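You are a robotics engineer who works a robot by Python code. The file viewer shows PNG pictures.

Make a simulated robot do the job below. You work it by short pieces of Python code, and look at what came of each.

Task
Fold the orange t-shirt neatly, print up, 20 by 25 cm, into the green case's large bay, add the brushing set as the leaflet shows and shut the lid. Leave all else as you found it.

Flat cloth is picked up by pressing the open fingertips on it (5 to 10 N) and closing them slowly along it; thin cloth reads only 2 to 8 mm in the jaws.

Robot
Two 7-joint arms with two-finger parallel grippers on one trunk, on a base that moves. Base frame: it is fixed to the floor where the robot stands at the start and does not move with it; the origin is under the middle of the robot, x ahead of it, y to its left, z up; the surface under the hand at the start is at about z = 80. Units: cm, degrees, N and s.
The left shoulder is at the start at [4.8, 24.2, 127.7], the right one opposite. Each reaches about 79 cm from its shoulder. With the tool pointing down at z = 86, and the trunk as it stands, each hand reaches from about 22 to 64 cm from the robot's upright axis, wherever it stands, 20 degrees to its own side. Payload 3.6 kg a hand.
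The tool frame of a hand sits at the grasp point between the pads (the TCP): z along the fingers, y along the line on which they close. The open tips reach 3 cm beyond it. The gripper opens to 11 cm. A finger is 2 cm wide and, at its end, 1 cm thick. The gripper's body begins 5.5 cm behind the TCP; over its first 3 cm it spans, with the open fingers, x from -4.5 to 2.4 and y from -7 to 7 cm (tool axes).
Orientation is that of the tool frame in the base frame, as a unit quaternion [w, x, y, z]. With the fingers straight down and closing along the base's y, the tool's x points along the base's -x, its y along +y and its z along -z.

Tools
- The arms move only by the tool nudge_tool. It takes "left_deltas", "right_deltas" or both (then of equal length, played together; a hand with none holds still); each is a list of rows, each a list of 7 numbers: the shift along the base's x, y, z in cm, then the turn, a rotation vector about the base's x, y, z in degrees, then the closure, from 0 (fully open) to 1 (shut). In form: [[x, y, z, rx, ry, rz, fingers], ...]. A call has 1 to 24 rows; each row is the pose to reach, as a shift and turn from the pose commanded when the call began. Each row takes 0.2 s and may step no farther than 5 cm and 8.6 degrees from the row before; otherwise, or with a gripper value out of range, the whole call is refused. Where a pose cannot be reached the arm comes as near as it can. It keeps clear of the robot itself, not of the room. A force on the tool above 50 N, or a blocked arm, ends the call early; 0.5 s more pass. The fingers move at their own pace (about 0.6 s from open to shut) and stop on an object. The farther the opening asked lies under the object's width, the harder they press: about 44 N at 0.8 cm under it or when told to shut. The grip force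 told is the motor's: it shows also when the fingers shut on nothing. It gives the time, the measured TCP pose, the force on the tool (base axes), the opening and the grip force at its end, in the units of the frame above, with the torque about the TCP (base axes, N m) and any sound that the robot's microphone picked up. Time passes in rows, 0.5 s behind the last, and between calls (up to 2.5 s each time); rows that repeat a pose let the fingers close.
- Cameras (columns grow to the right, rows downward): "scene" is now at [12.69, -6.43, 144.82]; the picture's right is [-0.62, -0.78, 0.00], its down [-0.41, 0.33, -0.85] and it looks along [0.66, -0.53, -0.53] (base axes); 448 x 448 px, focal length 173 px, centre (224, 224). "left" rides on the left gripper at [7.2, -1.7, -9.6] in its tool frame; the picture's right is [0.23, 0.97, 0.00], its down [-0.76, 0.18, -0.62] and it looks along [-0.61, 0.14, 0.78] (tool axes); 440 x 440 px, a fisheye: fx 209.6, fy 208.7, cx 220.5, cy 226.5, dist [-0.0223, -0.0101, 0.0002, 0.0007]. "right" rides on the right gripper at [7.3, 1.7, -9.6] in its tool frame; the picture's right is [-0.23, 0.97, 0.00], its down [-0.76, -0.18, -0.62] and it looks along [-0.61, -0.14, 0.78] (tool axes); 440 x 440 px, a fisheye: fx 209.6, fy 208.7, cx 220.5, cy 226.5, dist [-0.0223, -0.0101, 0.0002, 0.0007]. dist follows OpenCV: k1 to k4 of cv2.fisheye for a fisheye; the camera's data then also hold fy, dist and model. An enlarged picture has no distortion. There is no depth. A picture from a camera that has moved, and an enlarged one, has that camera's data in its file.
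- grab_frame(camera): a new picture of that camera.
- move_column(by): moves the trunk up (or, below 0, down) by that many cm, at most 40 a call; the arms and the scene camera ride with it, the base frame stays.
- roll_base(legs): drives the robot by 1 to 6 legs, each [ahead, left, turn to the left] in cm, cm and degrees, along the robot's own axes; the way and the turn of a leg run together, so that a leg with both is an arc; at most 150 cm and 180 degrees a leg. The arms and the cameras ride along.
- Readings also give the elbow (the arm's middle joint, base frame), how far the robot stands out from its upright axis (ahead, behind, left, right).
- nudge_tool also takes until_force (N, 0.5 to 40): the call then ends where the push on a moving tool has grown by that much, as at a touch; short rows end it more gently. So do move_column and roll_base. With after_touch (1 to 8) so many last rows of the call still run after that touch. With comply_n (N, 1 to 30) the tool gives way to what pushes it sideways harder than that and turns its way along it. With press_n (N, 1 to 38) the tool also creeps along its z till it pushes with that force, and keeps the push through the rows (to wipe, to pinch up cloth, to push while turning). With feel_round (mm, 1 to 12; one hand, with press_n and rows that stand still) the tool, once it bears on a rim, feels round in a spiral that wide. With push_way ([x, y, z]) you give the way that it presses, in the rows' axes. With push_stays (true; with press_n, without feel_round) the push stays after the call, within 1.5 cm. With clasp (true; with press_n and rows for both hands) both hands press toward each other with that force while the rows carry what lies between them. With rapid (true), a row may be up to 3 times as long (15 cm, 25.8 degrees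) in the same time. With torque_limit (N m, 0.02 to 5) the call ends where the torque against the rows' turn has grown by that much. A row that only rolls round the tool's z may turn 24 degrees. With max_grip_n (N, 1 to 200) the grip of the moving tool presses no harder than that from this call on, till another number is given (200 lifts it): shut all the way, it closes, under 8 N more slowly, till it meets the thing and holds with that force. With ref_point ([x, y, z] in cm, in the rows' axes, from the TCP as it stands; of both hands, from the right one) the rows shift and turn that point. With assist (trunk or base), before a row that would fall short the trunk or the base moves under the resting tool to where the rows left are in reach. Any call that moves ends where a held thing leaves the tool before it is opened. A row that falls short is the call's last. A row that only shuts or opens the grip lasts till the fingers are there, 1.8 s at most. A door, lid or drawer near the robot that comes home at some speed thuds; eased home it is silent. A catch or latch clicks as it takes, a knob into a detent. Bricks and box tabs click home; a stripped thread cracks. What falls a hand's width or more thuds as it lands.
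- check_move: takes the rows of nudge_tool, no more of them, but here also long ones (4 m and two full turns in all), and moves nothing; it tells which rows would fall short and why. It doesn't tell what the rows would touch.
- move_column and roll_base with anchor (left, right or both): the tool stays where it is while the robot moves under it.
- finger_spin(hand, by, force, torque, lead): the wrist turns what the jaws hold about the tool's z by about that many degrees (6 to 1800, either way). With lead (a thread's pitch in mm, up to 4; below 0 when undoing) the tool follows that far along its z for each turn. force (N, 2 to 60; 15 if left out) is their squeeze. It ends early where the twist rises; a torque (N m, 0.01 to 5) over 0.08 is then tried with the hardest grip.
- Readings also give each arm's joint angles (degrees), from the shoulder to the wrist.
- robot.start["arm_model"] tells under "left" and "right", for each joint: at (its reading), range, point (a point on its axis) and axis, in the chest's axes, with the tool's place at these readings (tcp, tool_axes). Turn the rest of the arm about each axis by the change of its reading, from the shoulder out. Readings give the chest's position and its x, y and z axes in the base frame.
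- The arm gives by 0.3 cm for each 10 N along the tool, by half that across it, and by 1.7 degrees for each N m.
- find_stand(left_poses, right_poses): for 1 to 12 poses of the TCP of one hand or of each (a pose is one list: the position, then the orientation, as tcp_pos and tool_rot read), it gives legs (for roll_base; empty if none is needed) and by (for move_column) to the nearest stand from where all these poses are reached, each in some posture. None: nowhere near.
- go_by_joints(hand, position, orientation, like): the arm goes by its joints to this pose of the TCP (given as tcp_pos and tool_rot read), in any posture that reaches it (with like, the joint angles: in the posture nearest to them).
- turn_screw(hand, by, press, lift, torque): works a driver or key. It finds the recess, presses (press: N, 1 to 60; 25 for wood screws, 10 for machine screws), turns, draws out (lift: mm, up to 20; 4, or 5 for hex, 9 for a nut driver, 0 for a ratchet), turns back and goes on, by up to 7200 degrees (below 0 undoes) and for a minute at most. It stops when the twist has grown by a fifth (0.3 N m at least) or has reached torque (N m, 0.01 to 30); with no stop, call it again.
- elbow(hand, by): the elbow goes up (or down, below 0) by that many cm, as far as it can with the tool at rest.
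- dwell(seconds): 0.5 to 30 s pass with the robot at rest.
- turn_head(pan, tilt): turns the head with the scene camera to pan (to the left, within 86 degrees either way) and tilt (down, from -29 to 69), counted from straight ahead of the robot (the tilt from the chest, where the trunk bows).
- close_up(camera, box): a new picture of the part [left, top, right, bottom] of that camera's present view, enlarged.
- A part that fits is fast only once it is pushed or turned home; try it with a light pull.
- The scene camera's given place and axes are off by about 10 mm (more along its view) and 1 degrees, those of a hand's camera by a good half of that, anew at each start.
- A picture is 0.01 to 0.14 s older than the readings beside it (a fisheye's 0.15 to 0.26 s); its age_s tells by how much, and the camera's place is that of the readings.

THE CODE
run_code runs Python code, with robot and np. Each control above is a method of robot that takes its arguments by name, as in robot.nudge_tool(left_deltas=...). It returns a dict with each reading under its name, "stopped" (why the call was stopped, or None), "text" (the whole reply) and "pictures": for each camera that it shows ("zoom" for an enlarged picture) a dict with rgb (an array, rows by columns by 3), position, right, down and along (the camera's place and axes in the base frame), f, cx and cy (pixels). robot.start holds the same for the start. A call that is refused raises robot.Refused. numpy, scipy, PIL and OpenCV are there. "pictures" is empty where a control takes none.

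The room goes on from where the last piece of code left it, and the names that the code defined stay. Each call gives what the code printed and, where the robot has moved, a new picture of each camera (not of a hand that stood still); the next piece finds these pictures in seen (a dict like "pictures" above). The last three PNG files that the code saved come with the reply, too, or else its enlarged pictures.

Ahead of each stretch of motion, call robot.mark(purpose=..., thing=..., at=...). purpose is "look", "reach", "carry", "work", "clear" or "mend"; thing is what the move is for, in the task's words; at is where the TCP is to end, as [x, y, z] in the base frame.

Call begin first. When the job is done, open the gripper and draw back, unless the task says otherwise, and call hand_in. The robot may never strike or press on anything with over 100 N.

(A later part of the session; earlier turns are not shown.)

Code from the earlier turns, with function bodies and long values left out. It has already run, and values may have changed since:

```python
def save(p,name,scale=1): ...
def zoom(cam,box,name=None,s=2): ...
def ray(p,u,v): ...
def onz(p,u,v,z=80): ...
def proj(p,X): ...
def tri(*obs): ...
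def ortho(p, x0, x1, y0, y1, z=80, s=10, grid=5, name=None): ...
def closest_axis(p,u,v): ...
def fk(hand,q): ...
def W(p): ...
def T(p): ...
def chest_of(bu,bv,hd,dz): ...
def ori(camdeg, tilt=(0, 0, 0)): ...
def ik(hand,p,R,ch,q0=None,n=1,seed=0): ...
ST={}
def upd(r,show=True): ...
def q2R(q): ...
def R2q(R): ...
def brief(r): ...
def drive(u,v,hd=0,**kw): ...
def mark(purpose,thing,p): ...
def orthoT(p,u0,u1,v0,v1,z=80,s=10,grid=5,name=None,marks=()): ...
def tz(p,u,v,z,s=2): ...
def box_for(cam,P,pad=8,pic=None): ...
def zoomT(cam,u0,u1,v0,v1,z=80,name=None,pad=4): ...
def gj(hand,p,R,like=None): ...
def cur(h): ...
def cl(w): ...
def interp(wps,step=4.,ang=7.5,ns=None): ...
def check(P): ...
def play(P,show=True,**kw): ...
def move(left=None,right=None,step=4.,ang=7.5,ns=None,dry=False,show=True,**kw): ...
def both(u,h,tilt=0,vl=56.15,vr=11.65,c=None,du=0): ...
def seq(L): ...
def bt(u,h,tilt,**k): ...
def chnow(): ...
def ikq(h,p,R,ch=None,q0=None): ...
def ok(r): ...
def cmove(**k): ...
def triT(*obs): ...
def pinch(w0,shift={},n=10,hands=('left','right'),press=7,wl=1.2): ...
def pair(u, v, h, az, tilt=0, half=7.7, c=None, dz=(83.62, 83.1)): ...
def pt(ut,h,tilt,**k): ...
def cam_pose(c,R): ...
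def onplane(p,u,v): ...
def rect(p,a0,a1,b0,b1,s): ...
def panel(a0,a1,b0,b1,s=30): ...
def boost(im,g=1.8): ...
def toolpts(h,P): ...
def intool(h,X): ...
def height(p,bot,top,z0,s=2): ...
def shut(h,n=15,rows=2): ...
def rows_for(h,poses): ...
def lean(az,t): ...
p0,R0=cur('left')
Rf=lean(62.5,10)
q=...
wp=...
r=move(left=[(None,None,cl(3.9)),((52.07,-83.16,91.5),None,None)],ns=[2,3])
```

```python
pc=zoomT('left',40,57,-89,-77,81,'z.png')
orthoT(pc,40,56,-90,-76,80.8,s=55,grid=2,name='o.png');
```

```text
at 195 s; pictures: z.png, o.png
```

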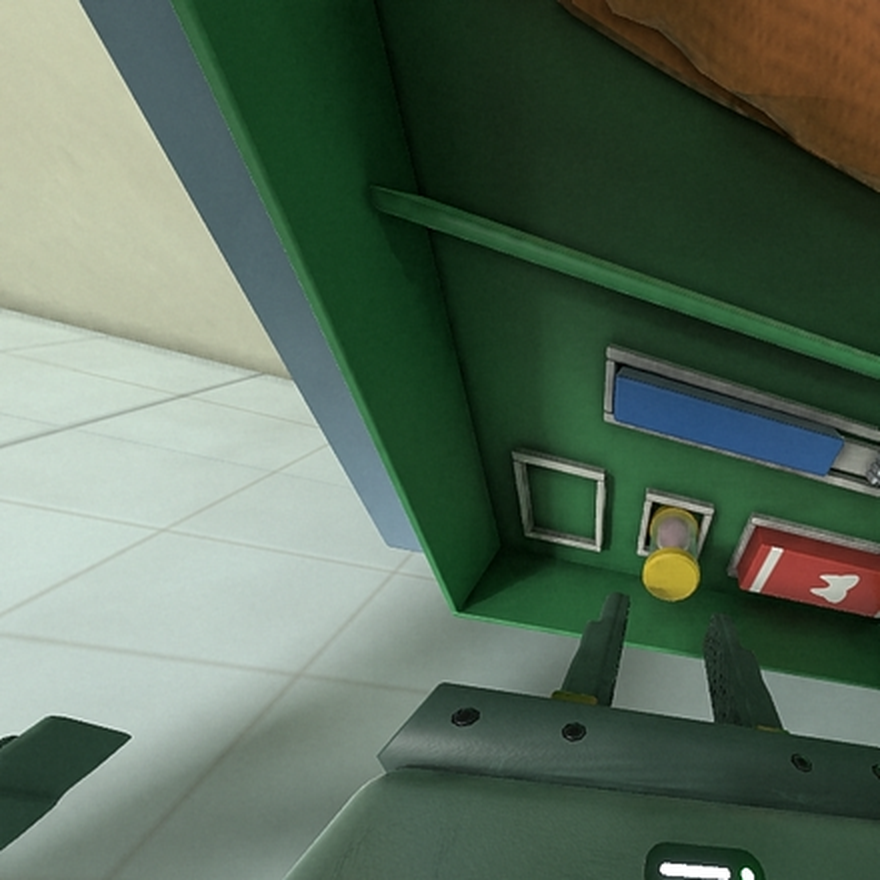

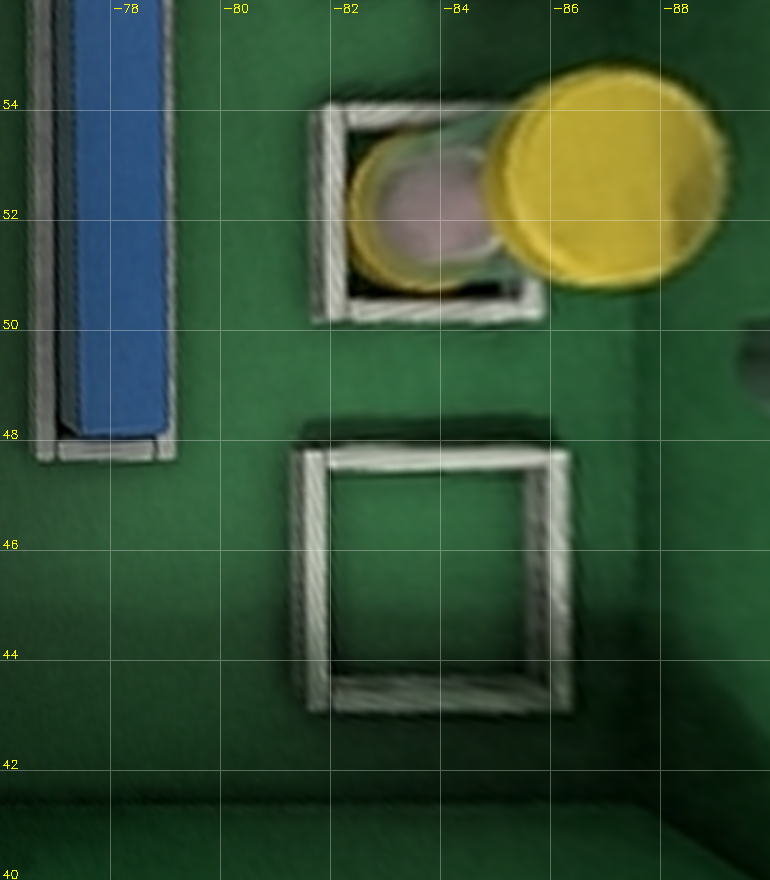

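```python
mark('reach','floss',(64,-31.05,89.5))
r=cmove(left=[((57,-64,93),lean(80,13),cl(5)),((62.5,-43,92.5),lean(68,11),cl(6)),((64,-31.05,89.5),Rf,cl(6))])
pl=zoomT('left',58,70,-37,-25,81,'z.png')
orthoT(pl,58,70,-37,-25,81.9,s=60,grid=2,name='o.png');
```

```text
CHECK 15 rows: every row is in reach
t 198.1 stopped: None
  left T [63.94, -31.0, 89.45] z [-0.08, -0.15, -0.98] x [0.45, 0.88, -0.18] F [0.8, -0.2, 0.6] w 6.12 g 0.1 q [73.0, 130.0, -108.0, 134.0, 101.0, -55.0, -48.0] el [53.0, -10.0, 127.0]
  right T [24.54, -92.49, 97.02] z [0.0, 0.0, -1.0] x [-0.55, 0.84, 0.0] F [-0.2, -0.3, -0.3] w 6.37 g 0.1 q [105.0, 47.0, -106.0, 116.0, 118.0, -94.0, 97.0] el [-4.0, -96.0, 122.0]
  > left joints allow a turn about the tool's z of: [130.0, -290.0]
  base [ 16.8 -45.5] -56.0 chest z 120.02
at 198 s; pictures: scene, left, z.png, o.png
```

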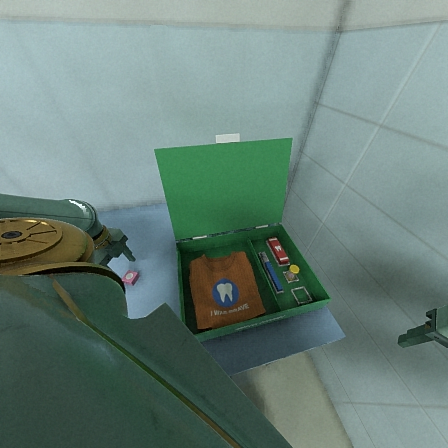

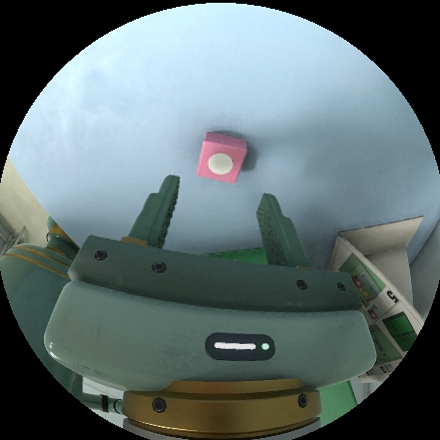

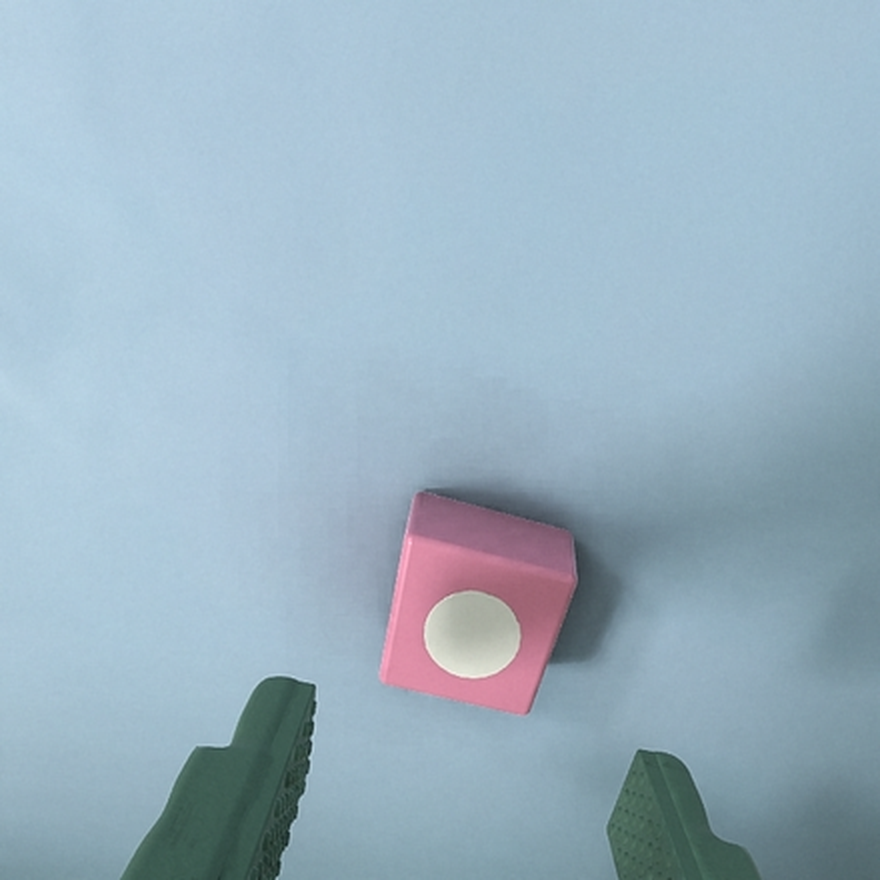

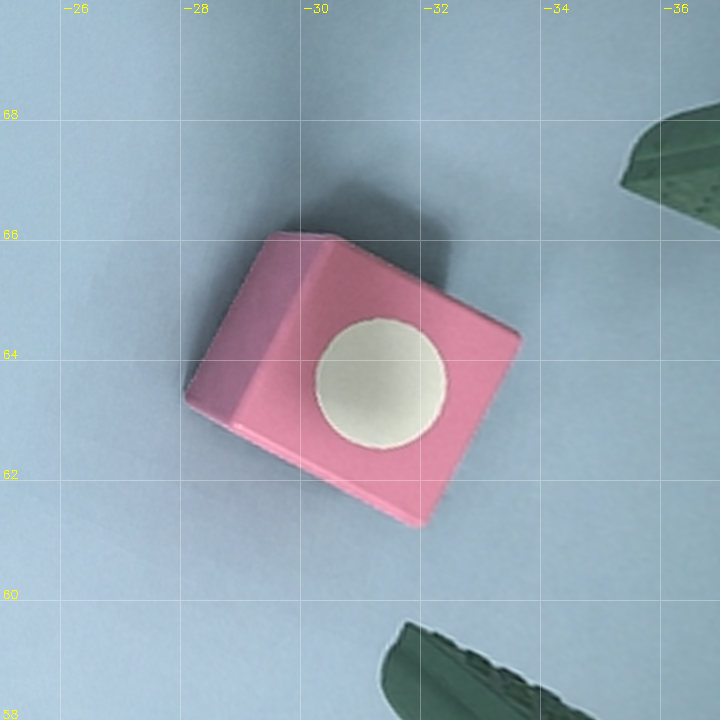

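```python
for z in (81.6,81.9,82.2):
    c=[tz(pl,*x,z) for x in [(408,533),(578,577),(529,715),(379,680)]]
    print(z,np.mean(c,0).round(2),[round(float(np.linalg.norm(c[i]-c[(i+1)%4])),2) for i in range(4)])
    for top,bot in ((c[0],(419,490)),(c[1],(572,531))):
        zs=np.arange(78,82,.02);d=[np.linalg.norm(tz(pl,*bot,zz)[:2]-top[:2]) for zz in zs];print('   bottom',zs[np.argmin(d)].round(2),min(d).round(2))
ps=zoomT('scene',58,70,-37,-25,81,'zs.png')
# finger tips in the tool frame
for x in [(316,685),(640,750)]:
    p,R=cur('left');o=T(pl['position']);d=tz(pl,*x,85)-o
    ol=R.T@(o-p);dl=R.T@d;t=(3-ol[2])/dl[2];print((ol+t*dl).round(2))
```

```text
81.6 [ 63.6  -31.42  81.6 ] [3.68, 3.71, 3.76, 3.69]
   bottom 79.46 0.03
   bottom 79.42 0.04
81.9 [ 63.66 -31.25  81.9 ] [3.62, 3.64, 3.69, 3.62]
   bottom 79.8 0.03
   bottom 79.76 0.04
82.2 [ 63.71 -31.07  82.2 ] [3.55, 3.57, 3.62, 3.56]
   bottom 80.14 0.03
   bottom 80.1 0.04
[ 1.16 -2.92  3.  ]
[1.24 2.94 3.  ]
at 198 s; pictures: zs.png
```

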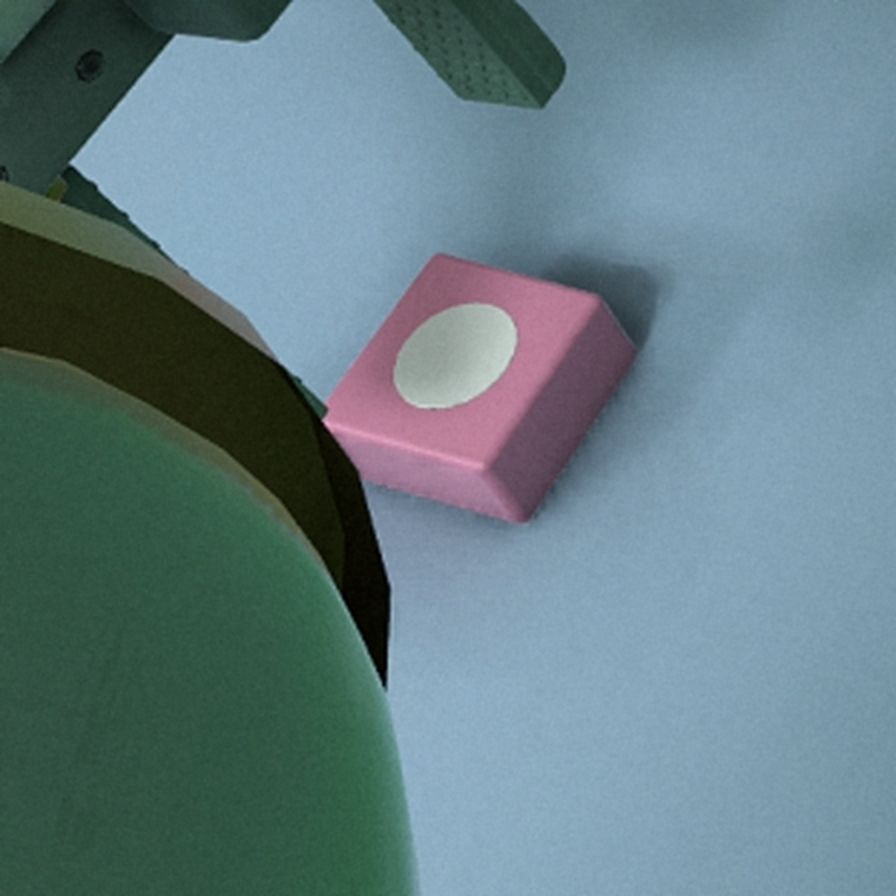

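```python
Rf=lean(62.7,10)
pg=(63.88,-30.85,83.92)
mark('reach','floss',pg)
r=cmove(left=[(pg,Rf,cl(5.0))],step=2.2)
r=shut('left',10)
pl2=zoomT('left',59,69,-36,-26,81,'z.png')
ps=zoomT('scene',58,70,-37,-25,81,'zs.png')
```

```text
CHECK 3 rows: every row is in reach
t 199.2 stopped: None
  left T [63.93, -30.9, 83.94] z [-0.08, -0.15, -0.99] x [0.45, 0.87, -0.17] F [0.6, 0.2, 0.7] w 5.22 g 0.0 q [77.0, 122.0, -121.0, 128.0, 88.0, -46.0, -45.0] el [56.0, -11.0, 124.0]
  right T [24.55, -92.51, 97.0] z [0.0, 0.0, -1.0] x [-0.55, 0.84, 0.0] F [0.1, -0.6, -0.3] w 6.37 g 0.0 q [104.0, 47.0, -106.0, 116.0, 118.0, -94.0, 97.0] el [-4.0, -96.0, 122.0]
  > left joints allow a turn about the tool's z of: [120.0, -210.0]
  base [ 16.8 -45.5] -56.0 chest z 120.11
t 200.7 stopped: None
  left T [63.92, -30.89, 83.96] z [-0.08, -0.15, -0.99] x [0.46, 0.87, -0.17] F [0.6, 0.2, 0.8] w 3.72 g 11.2 q [76.0, 122.0, -121.0, 128.0, 88.0, -46.0, -45.0] el [56.0, -11.0, 124.0]
  right T [24.55, -92.5, 97.01] z [0.0, 0.0, -1.0] x [-0.55, 0.84, 0.0] F [0.1, -0.6, 0.0] w 6.37 g 0.0 q [104.0, 47.0, -106.0, 116.0, 118.0, -94.0, 97.0] el [-4.0, -96.0, 122.0]
  > left_mean force: [0.54, 0.22, 0.62]
  > right_mean force: [0.11, -0.63, -0.11]
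  > left joints allow a turn about the tool's z of: [120.0, -210.0]
  base [ 16.8 -45.5] -56.0 chest z 120.11
at 201 s; pictures: scene, left, z.png, zs.png
```

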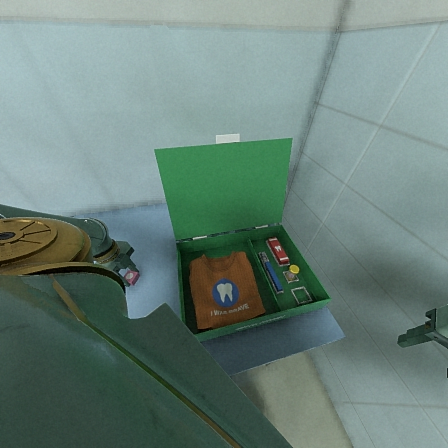

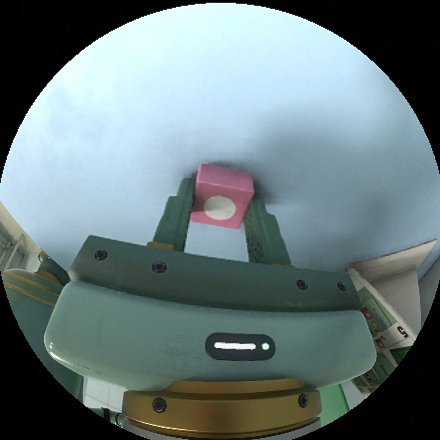

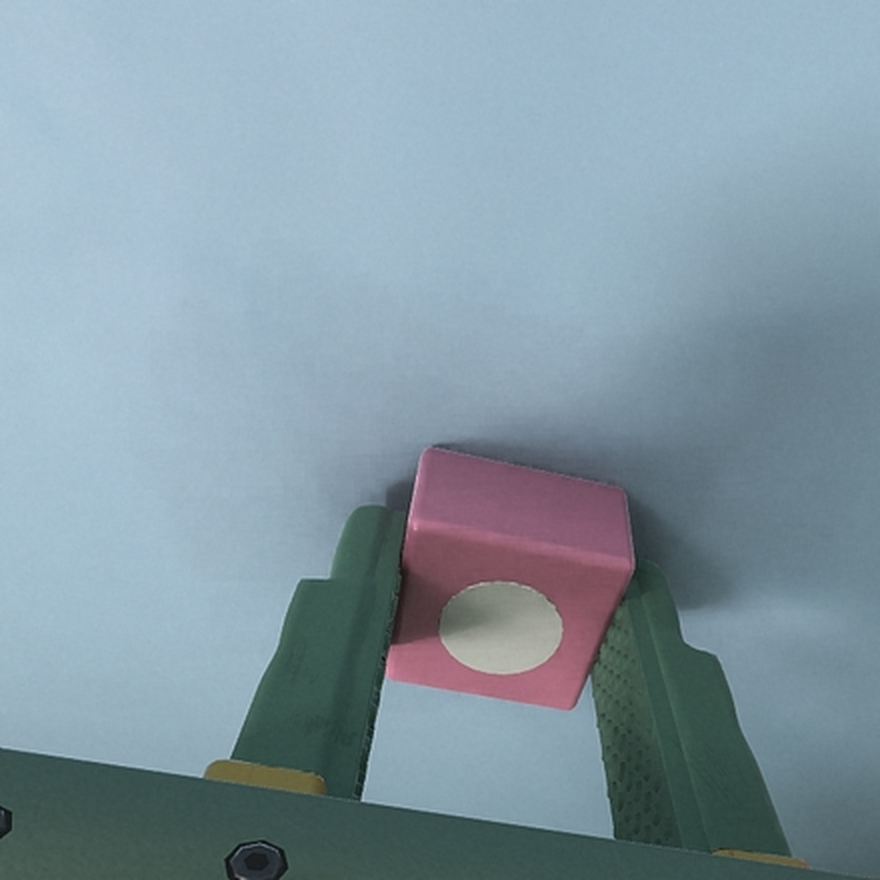

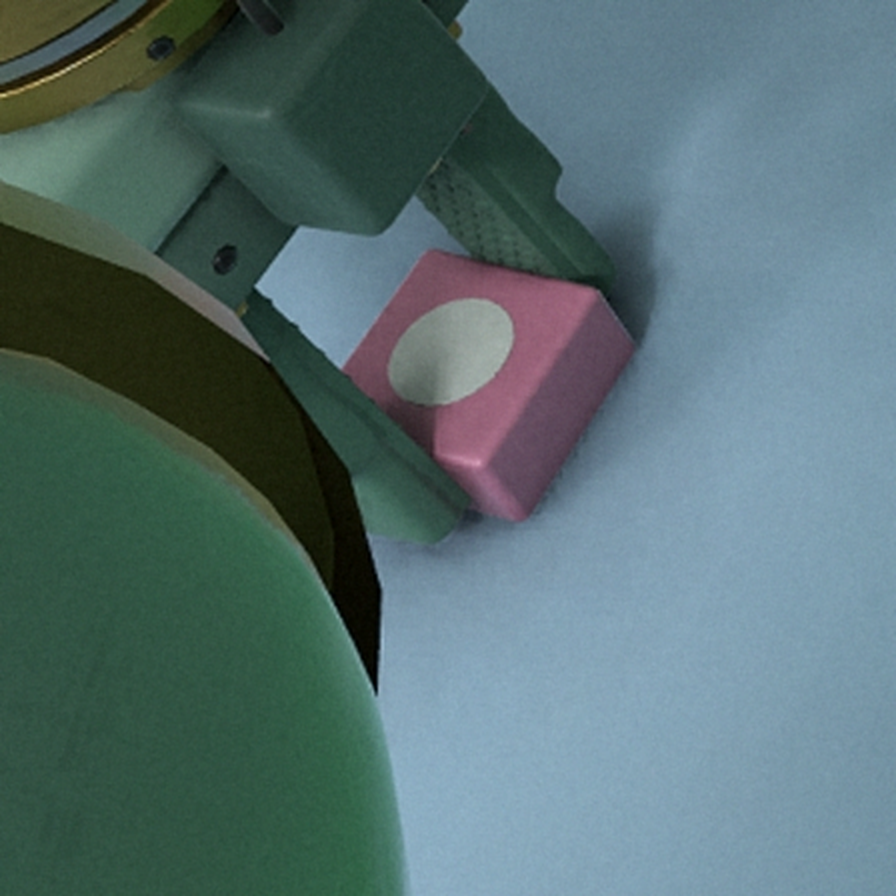

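```python
p,R=cur('left')
c=np.array([tz(pl2,*x,82.0) for x in [(408,519),(636,565),(574,712),(385,678)]]);print(c.round(2),c.mean(0).round(2),[round(float(np.linalg.norm(c[i]-c[(i+1)%4])),2) for i in range(4)])
boxl=(R.T@(c-p).T).T;print(boxl.round(2))
Rq=lean(90,10);off=Rq@boxl.mean(0);print('offset',off.round(2))
ph=np.array([45.5-off[0],-83.75-off[1],89.0])
mark('carry','floss',ph)
r=cmove(left=[((63.8,-32.5,90.5),None,None),((62,-41,93.5),lean(67,10),None),((56,-60,93.5),lean(78,10),None),((47.5,-78,93),lean(88,10),None),((ph[0],ph[1]+.3,91.5),Rq,None),(ph,Rq,None)])
pc2=zoomT('left',41,53,-88,-79,81,'z.png')
orthoT(pc2,40,56,-90,-76,81.0,s=55,grid=2,name='o.png');
```

```text
[[ 63.01 -28.78  82.  ]
 [ 66.23 -30.42  82.  ]
 [ 64.63 -33.67  82.  ]
 [ 61.42 -32.01  82.  ]] [ 63.82 -31.22  82.  ] [3.61, 3.62, 3.61, 3.59]
[[ 1.75 -1.79  1.69]
 [ 1.8   1.82  1.68]
 [-1.77  1.9   2.29]
 [-1.79 -1.71  2.29]]
offset [ 0.06 -0.35 -1.96]
CHECK 18 rows: left hand would fall short: row 5, 6, 7, 8, 9, 10, 11, 12, 13, 14, 15 (row 5: joint 4 at its end (1 is at the shoulder); short by 1.1 cm and 1.0 degrees; another posture of the arm reaches the last pose; with assist the robot looks for a place from which the rows are in reach)
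Traceback (most recent call last):
  File "code98", line 7, in <module>
    r=cmove(left=[((63.8,-32.5,90.5),None,None),((62,-41,93.5),lean(67,10),None),((56,-60,93.5),lean(78,10),None),((47.5,-78,93),lean(88,10),None),((ph[0],ph[1]+.3,91.5),Rq,None),(ph,Rq,None)])
  File "code21", line 5, in cmove
    if not ok(move(dry=True,**kk)): raise RuntimeError('would fall short')
                                    ^^^^^^^^^^^^^^^^^^^^^^^^^^^^^^^^^^^^^^
RuntimeError: would fall short
at 201 s; pictures: scene
```

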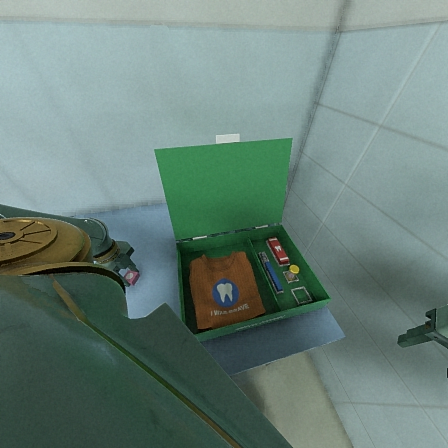

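```python
r=cmove(left=[((64.2,-33,90.),None,None),((64.2,-41,92.7),lean(66,10),None),((62,-52,92.8),lean(73,10),None),((56.5,-66,92.8),lean(81,10),None),((48,-79,92.6),lean(88,10),None),((ph[0],ph[1]+.2,91.3),Rq,None),(ph,Rq,None)])
pc2=zoomT('left',41,53,-88,-79,81,'z.png')
orthoT(pc2,40,56,-90,-76,81.0,s=55,grid=2,name='o.png');
```

```text
CHECK 19 rows: every row is in reach
t 205.0 stopped: None
  left T [45.43, -83.32, 89.03] z [0.0, -0.18, -0.98] x [0.0, 0.98, -0.18] F [0.3, 0.3, 0.4] w 3.72 g 11.0 q [80.0, 20.0, -89.0, 98.0, 94.0, -95.0, 74.0] el [63.0, -57.0, 110.0]
  right T [24.57, -92.51, 97.01] z [0.0, 0.0, -1.0] x [-0.55, 0.84, 0.0] F [0.2, -0.5, -0.1] w 6.37 g 0.0 q [105.0, 47.0, -106.0, 116.0, 118.0, -94.0, 97.0] el [-4.0, -96.0, 122.0]
  > left joints allow a turn about the tool's z of: [240.0, -100.0]
  base [ 16.8 -45.5] -56.0 chest z 120.03
at 205 s; pictures: scene, left, z.png, o.png
```

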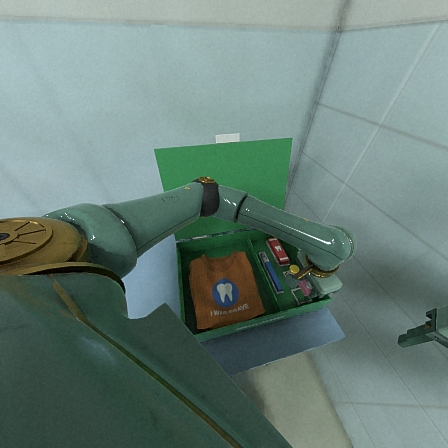

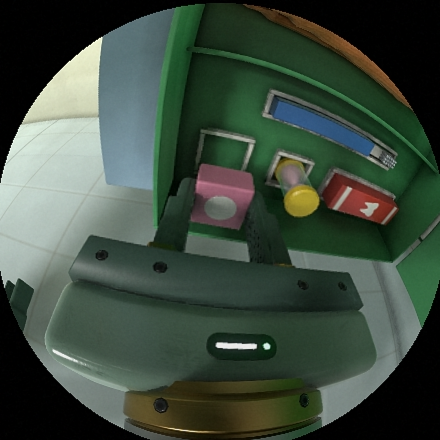

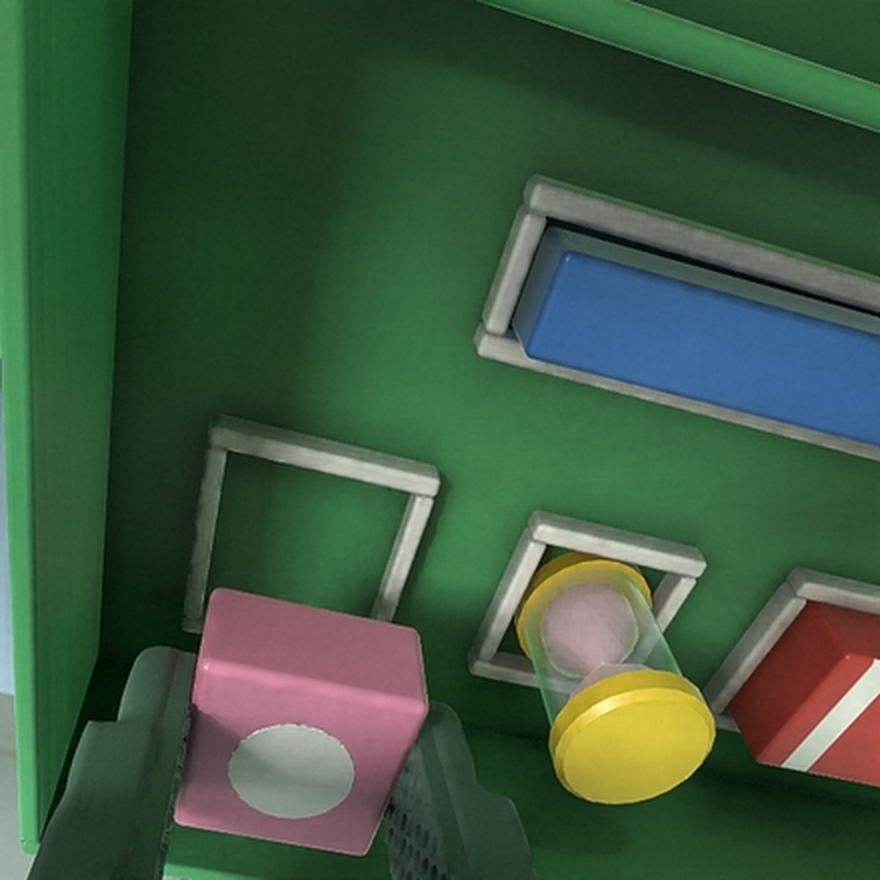

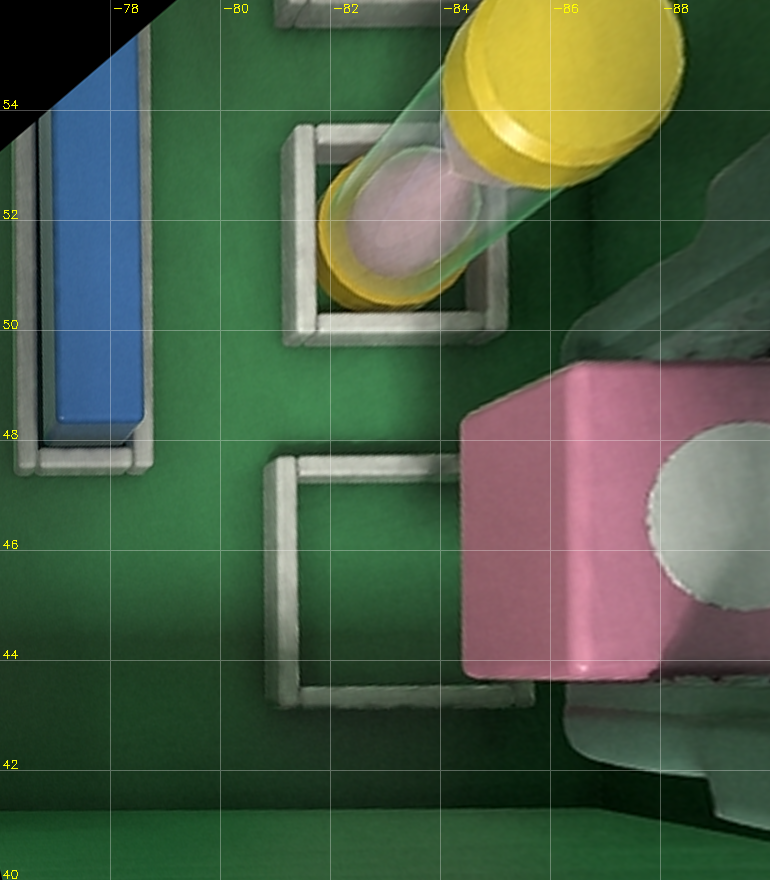

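```python
pc3=zoomT('left',42.5,48.5,-86.5,-80.5,81,'z.png',pad=10)
print(T(pc['position']).round(2),T(pc2['position']).round(2),T(pc3['position']).round(2))
for a,b in [((513,453),(208,430)),((607,473),(439,481)),((523,537),(184,630)),((645,493),(529,525)),((714,507),(707,566)),((637,553),(468,668)),((603,421),(474,353)),((608,352),(523,186))]:
    print(triT((pc,*a),(pc2,*b)))
orthoT(pc3,42,50,-88,-79,80.8,s=90,grid=1,name='o.png');
ps=zoomT('scene',41,55,-88,-79,83,'zs.png')
```

```text
[ 50.46 -73.6   98.81] [ 43.78 -74.4   97.07] [ 43.78 -74.4   97.07]
(array([ 43.09, -81.51,  80.67]), [0.19, 0.19])
(array([ 47.87, -81.52,  80.25]), [0.15, 0.15])
(array([ 43.22, -85.78,  81.35]), [0.27, 0.27])
(array([ 50.06, -82.  ,  80.27]), [0.19, 0.19])
(array([ 54.08, -81.77,  80.5 ]), [0.12, 0.12])
(array([ 50.17, -85.77,  80.41]), [0.24, 0.24])
(array([ 47.57, -79.07,  80.64]), [0.19, 0.19])
(array([ 47.55, -76.75,  80.05]), [0.2, 0.2])
at 205 s; pictures: z.png, o.png, zs.png
```

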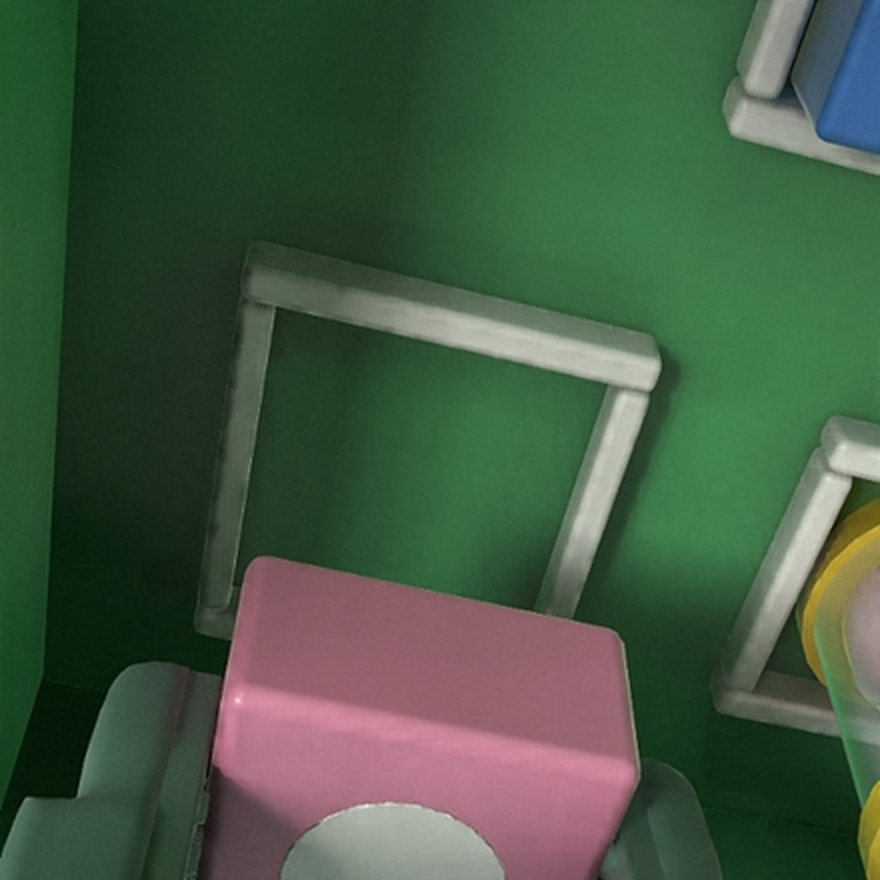

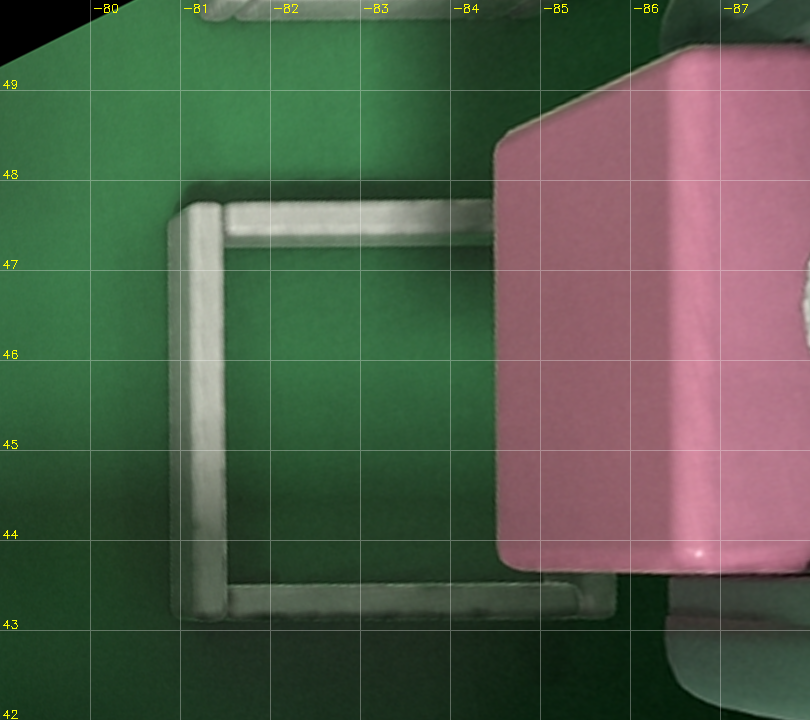

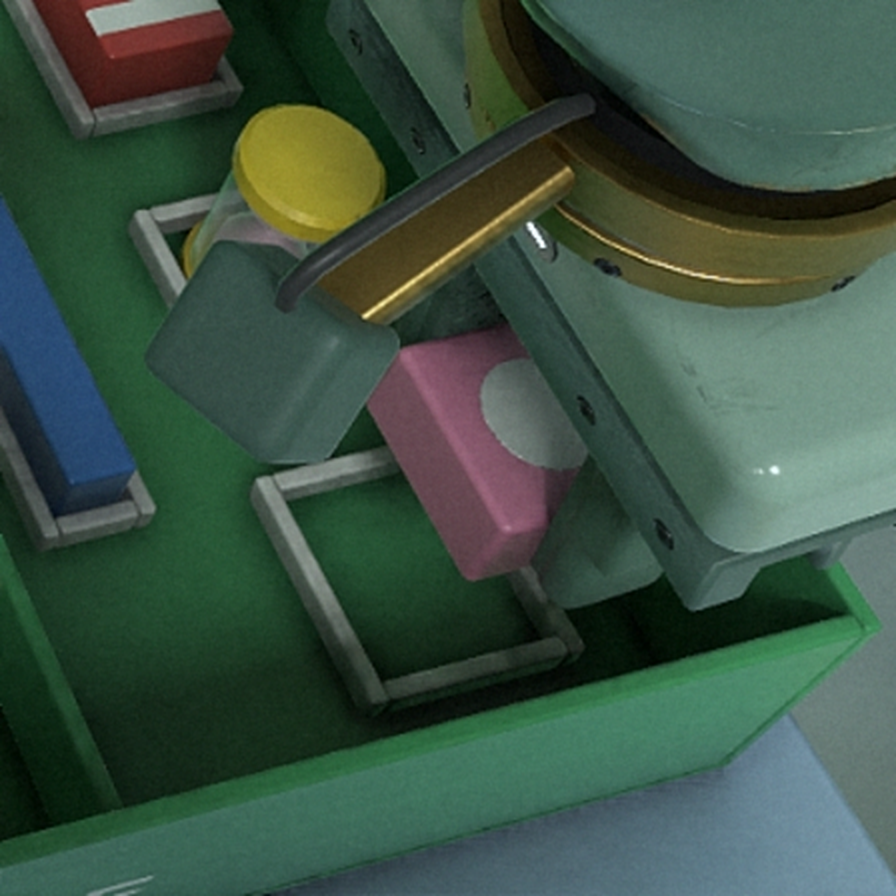

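```python
pt=np.array([45.43,-83.28,85.5])
mark('carry','floss',(45.43,-83.28,84.1))
r=cmove(left=[(pt,Rq,None)],step=1.8)
pc4=zoomT('left',42.5,48.5,-86.5,-80.5,81.5,'z.png',pad=10)
orthoT(pc4,42,50,-88,-79,80.6,s=90,grid=1,name='o.png');
ps=zoomT('scene',42,50,-87,-80,82,'zs.png')
```

```text
CHECK 2 rows: every row is in reach
t 205.9 stopped: None
  left T [45.49, -83.31, 85.46] z [-0.0, -0.18, -0.98] x [-0.01, 0.98, -0.18] F [0.6, 0.5, 0.2] w 3.72 g 11.7 q [75.0, 19.0, -90.0, 94.0, 89.0, -91.0, 71.0] el [63.0, -57.0, 108.0]
  right T [24.55, -92.53, 97.0] z [0.0, 0.0, -1.0] x [-0.55, 0.84, 0.0] F [0.0, -0.5, -0.1] w 6.37 g 0.1 q [105.0, 47.0, -106.0, 116.0, 118.0, -94.0, 97.0] el [-4.0, -96.0, 122.0]
  > left joints allow a turn about the tool's z of: [240.0, -100.0]
  base [ 16.8 -45.6] -56.0 chest z 120.03
at 206 s; pictures: scene, left, z.png, o.png, zs.png
```

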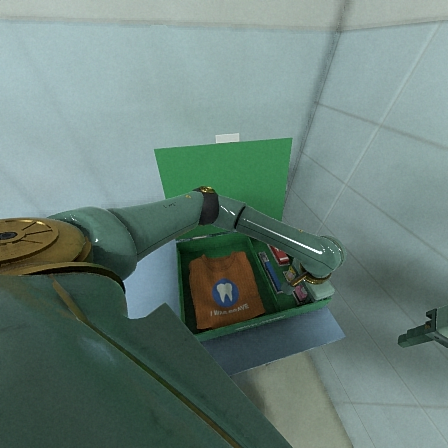

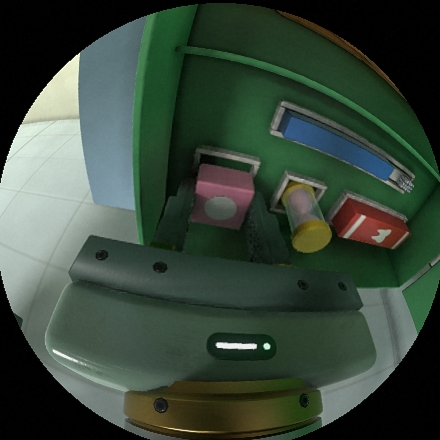

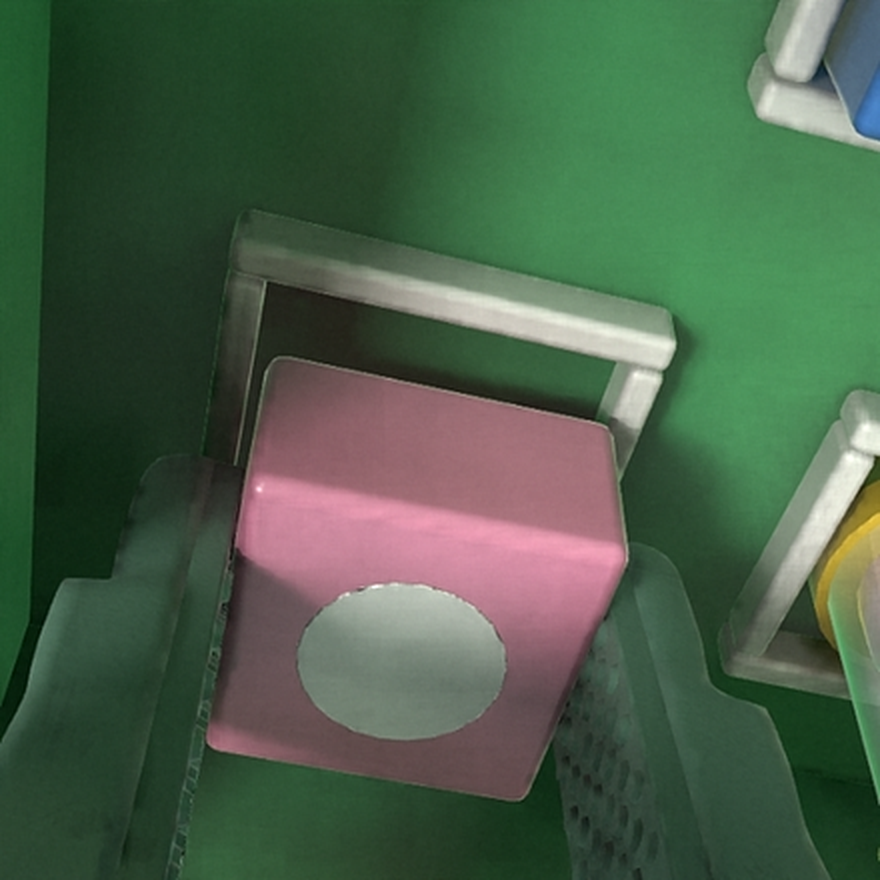

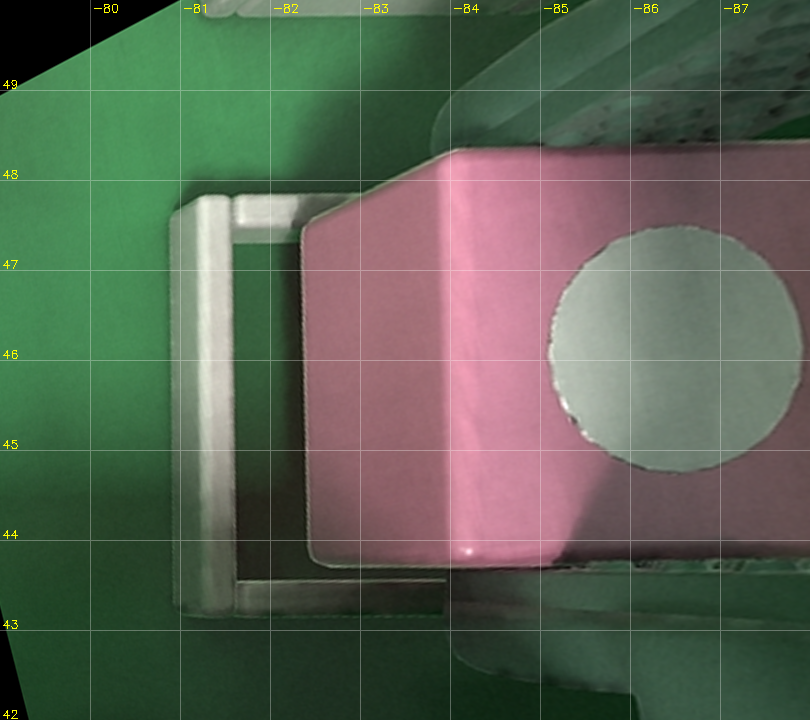

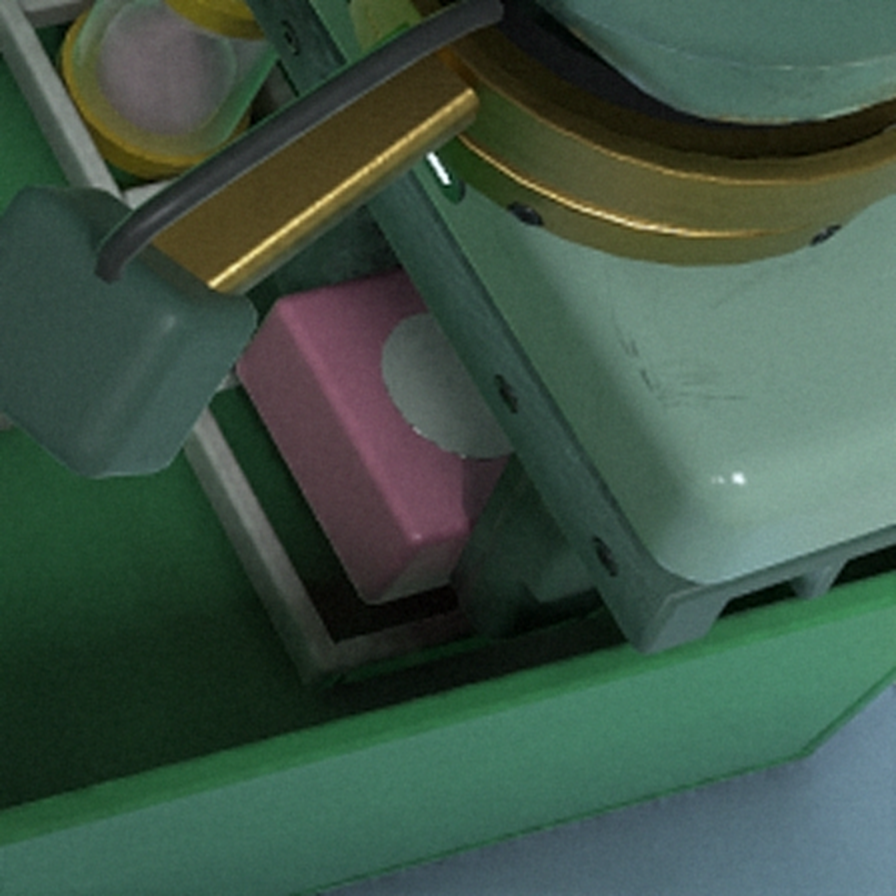

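```python
r=move(left=[((45.47,-83.22,84.9),Rq,None),((45.47,-83.22,83.4),Rq,None)],ns=[1,5],until_force=3.5)
pc5=zoomT('left',42.5,48.5,-86.5,-80.5,81.5,'z.png',pad=10)
ps=zoomT('scene',42,50,-87,-80,82,'zs.png')
```

```text
t 206.9 stopped: stopped in row 3 (left hand): the force on the tool changed by as much as was asked; the commanded pose now lies on the row's line, as far along as the tool got
  left T [45.46, -83.27, 85.09] z [-0.0, -0.17, -0.99] x [0.0, 0.99, -0.17] F [0.3, 0.5, 0.6] w 3.72 g 11.4 q [75.0, 19.0, -90.0, 94.0, 89.0, -91.0, 70.0] el [63.0, -57.0, 108.0]
  right T [24.54, -92.51, 97.0] z [0.0, 0.0, -1.0] x [-0.55, 0.84, 0.0] F [0.2, -0.5, 0.0] w 6.37 g 0.0 q [105.0, 47.0, -106.0, 116.0, 118.0, -94.0, 97.0] el [-4.0, -96.0, 122.0]
  > left joints allow a turn about the tool's z of: [240.0, -100.0]
  > stopped in row 3 (left hand): the force on the tool changed by as much as was asked; the commanded pose now lies on the row's line, as far along as the tool got
  base [ 16.8 -45.6] -56.0 chest z 120.02
at 207 s; pictures: scene, left, z.png, zs.png
```

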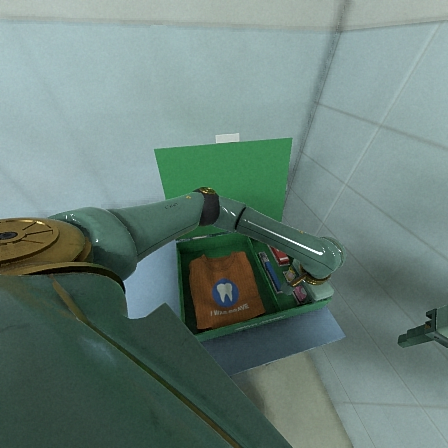

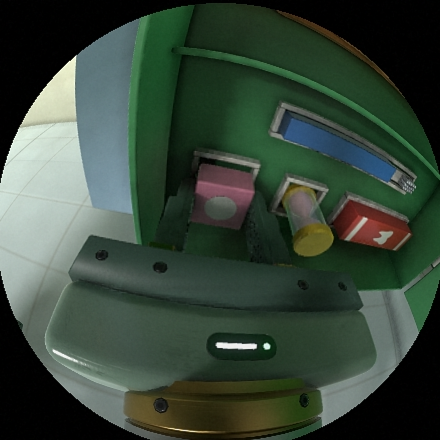

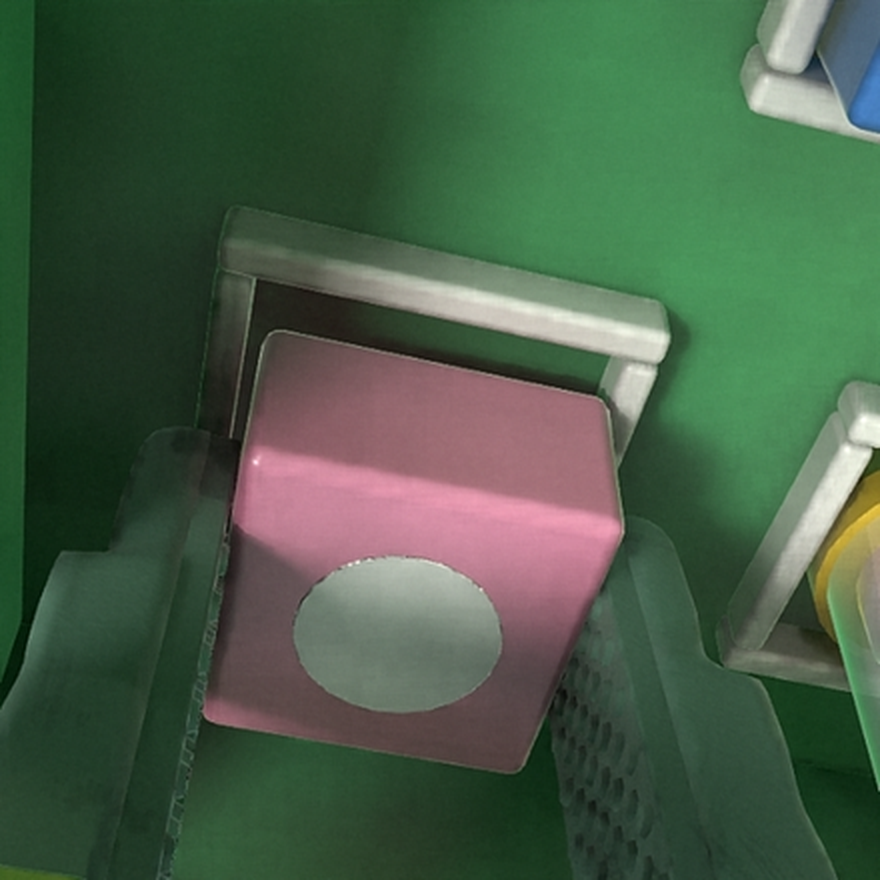

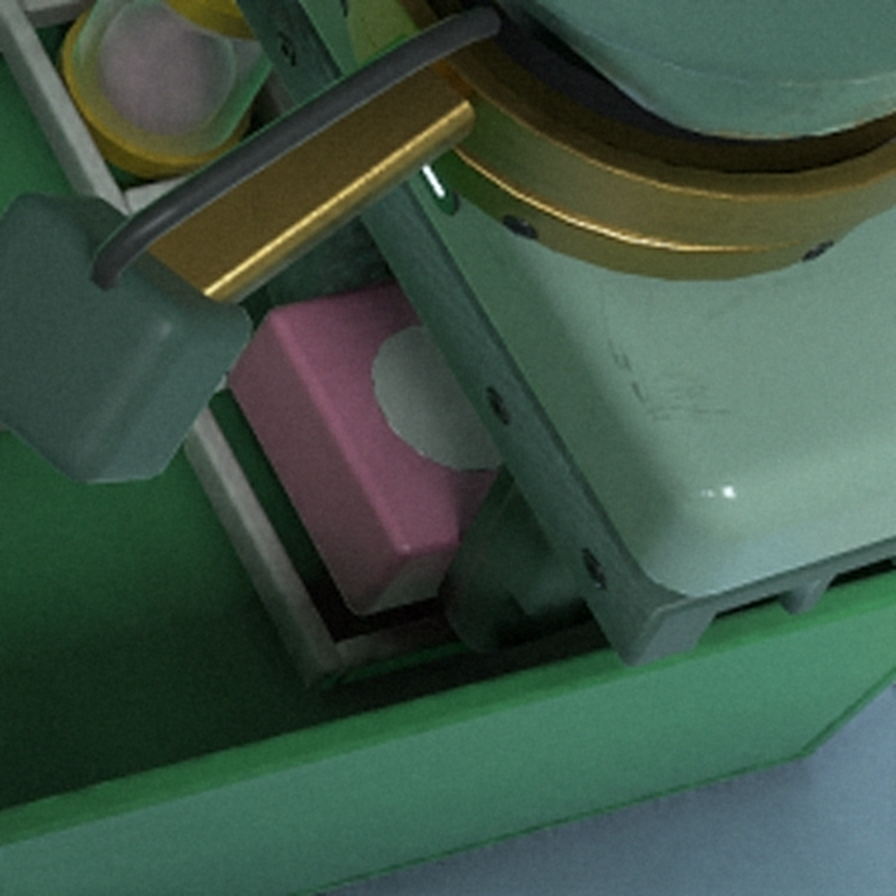

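```python
orthoT(pc5,42.5,48.5,-86,-80,80.7,s=140,grid=1,name='o.png');
orthoT(ps,42.5,48.5,-86,-80,80.7,s=140,grid=1,name='o2.png');
print(T(pc5['position']),T(ps['position']),cur('left')[0], ST['left_ft_torque'])
```

```text
[ 43.87 -74.44  93.28] [ 29.9  -53.97 134.63] [ 45.46 -83.27  85.09] [-0.05, 0.04, 0.0]
at 207 s; pictures: o.png, o2.png
```

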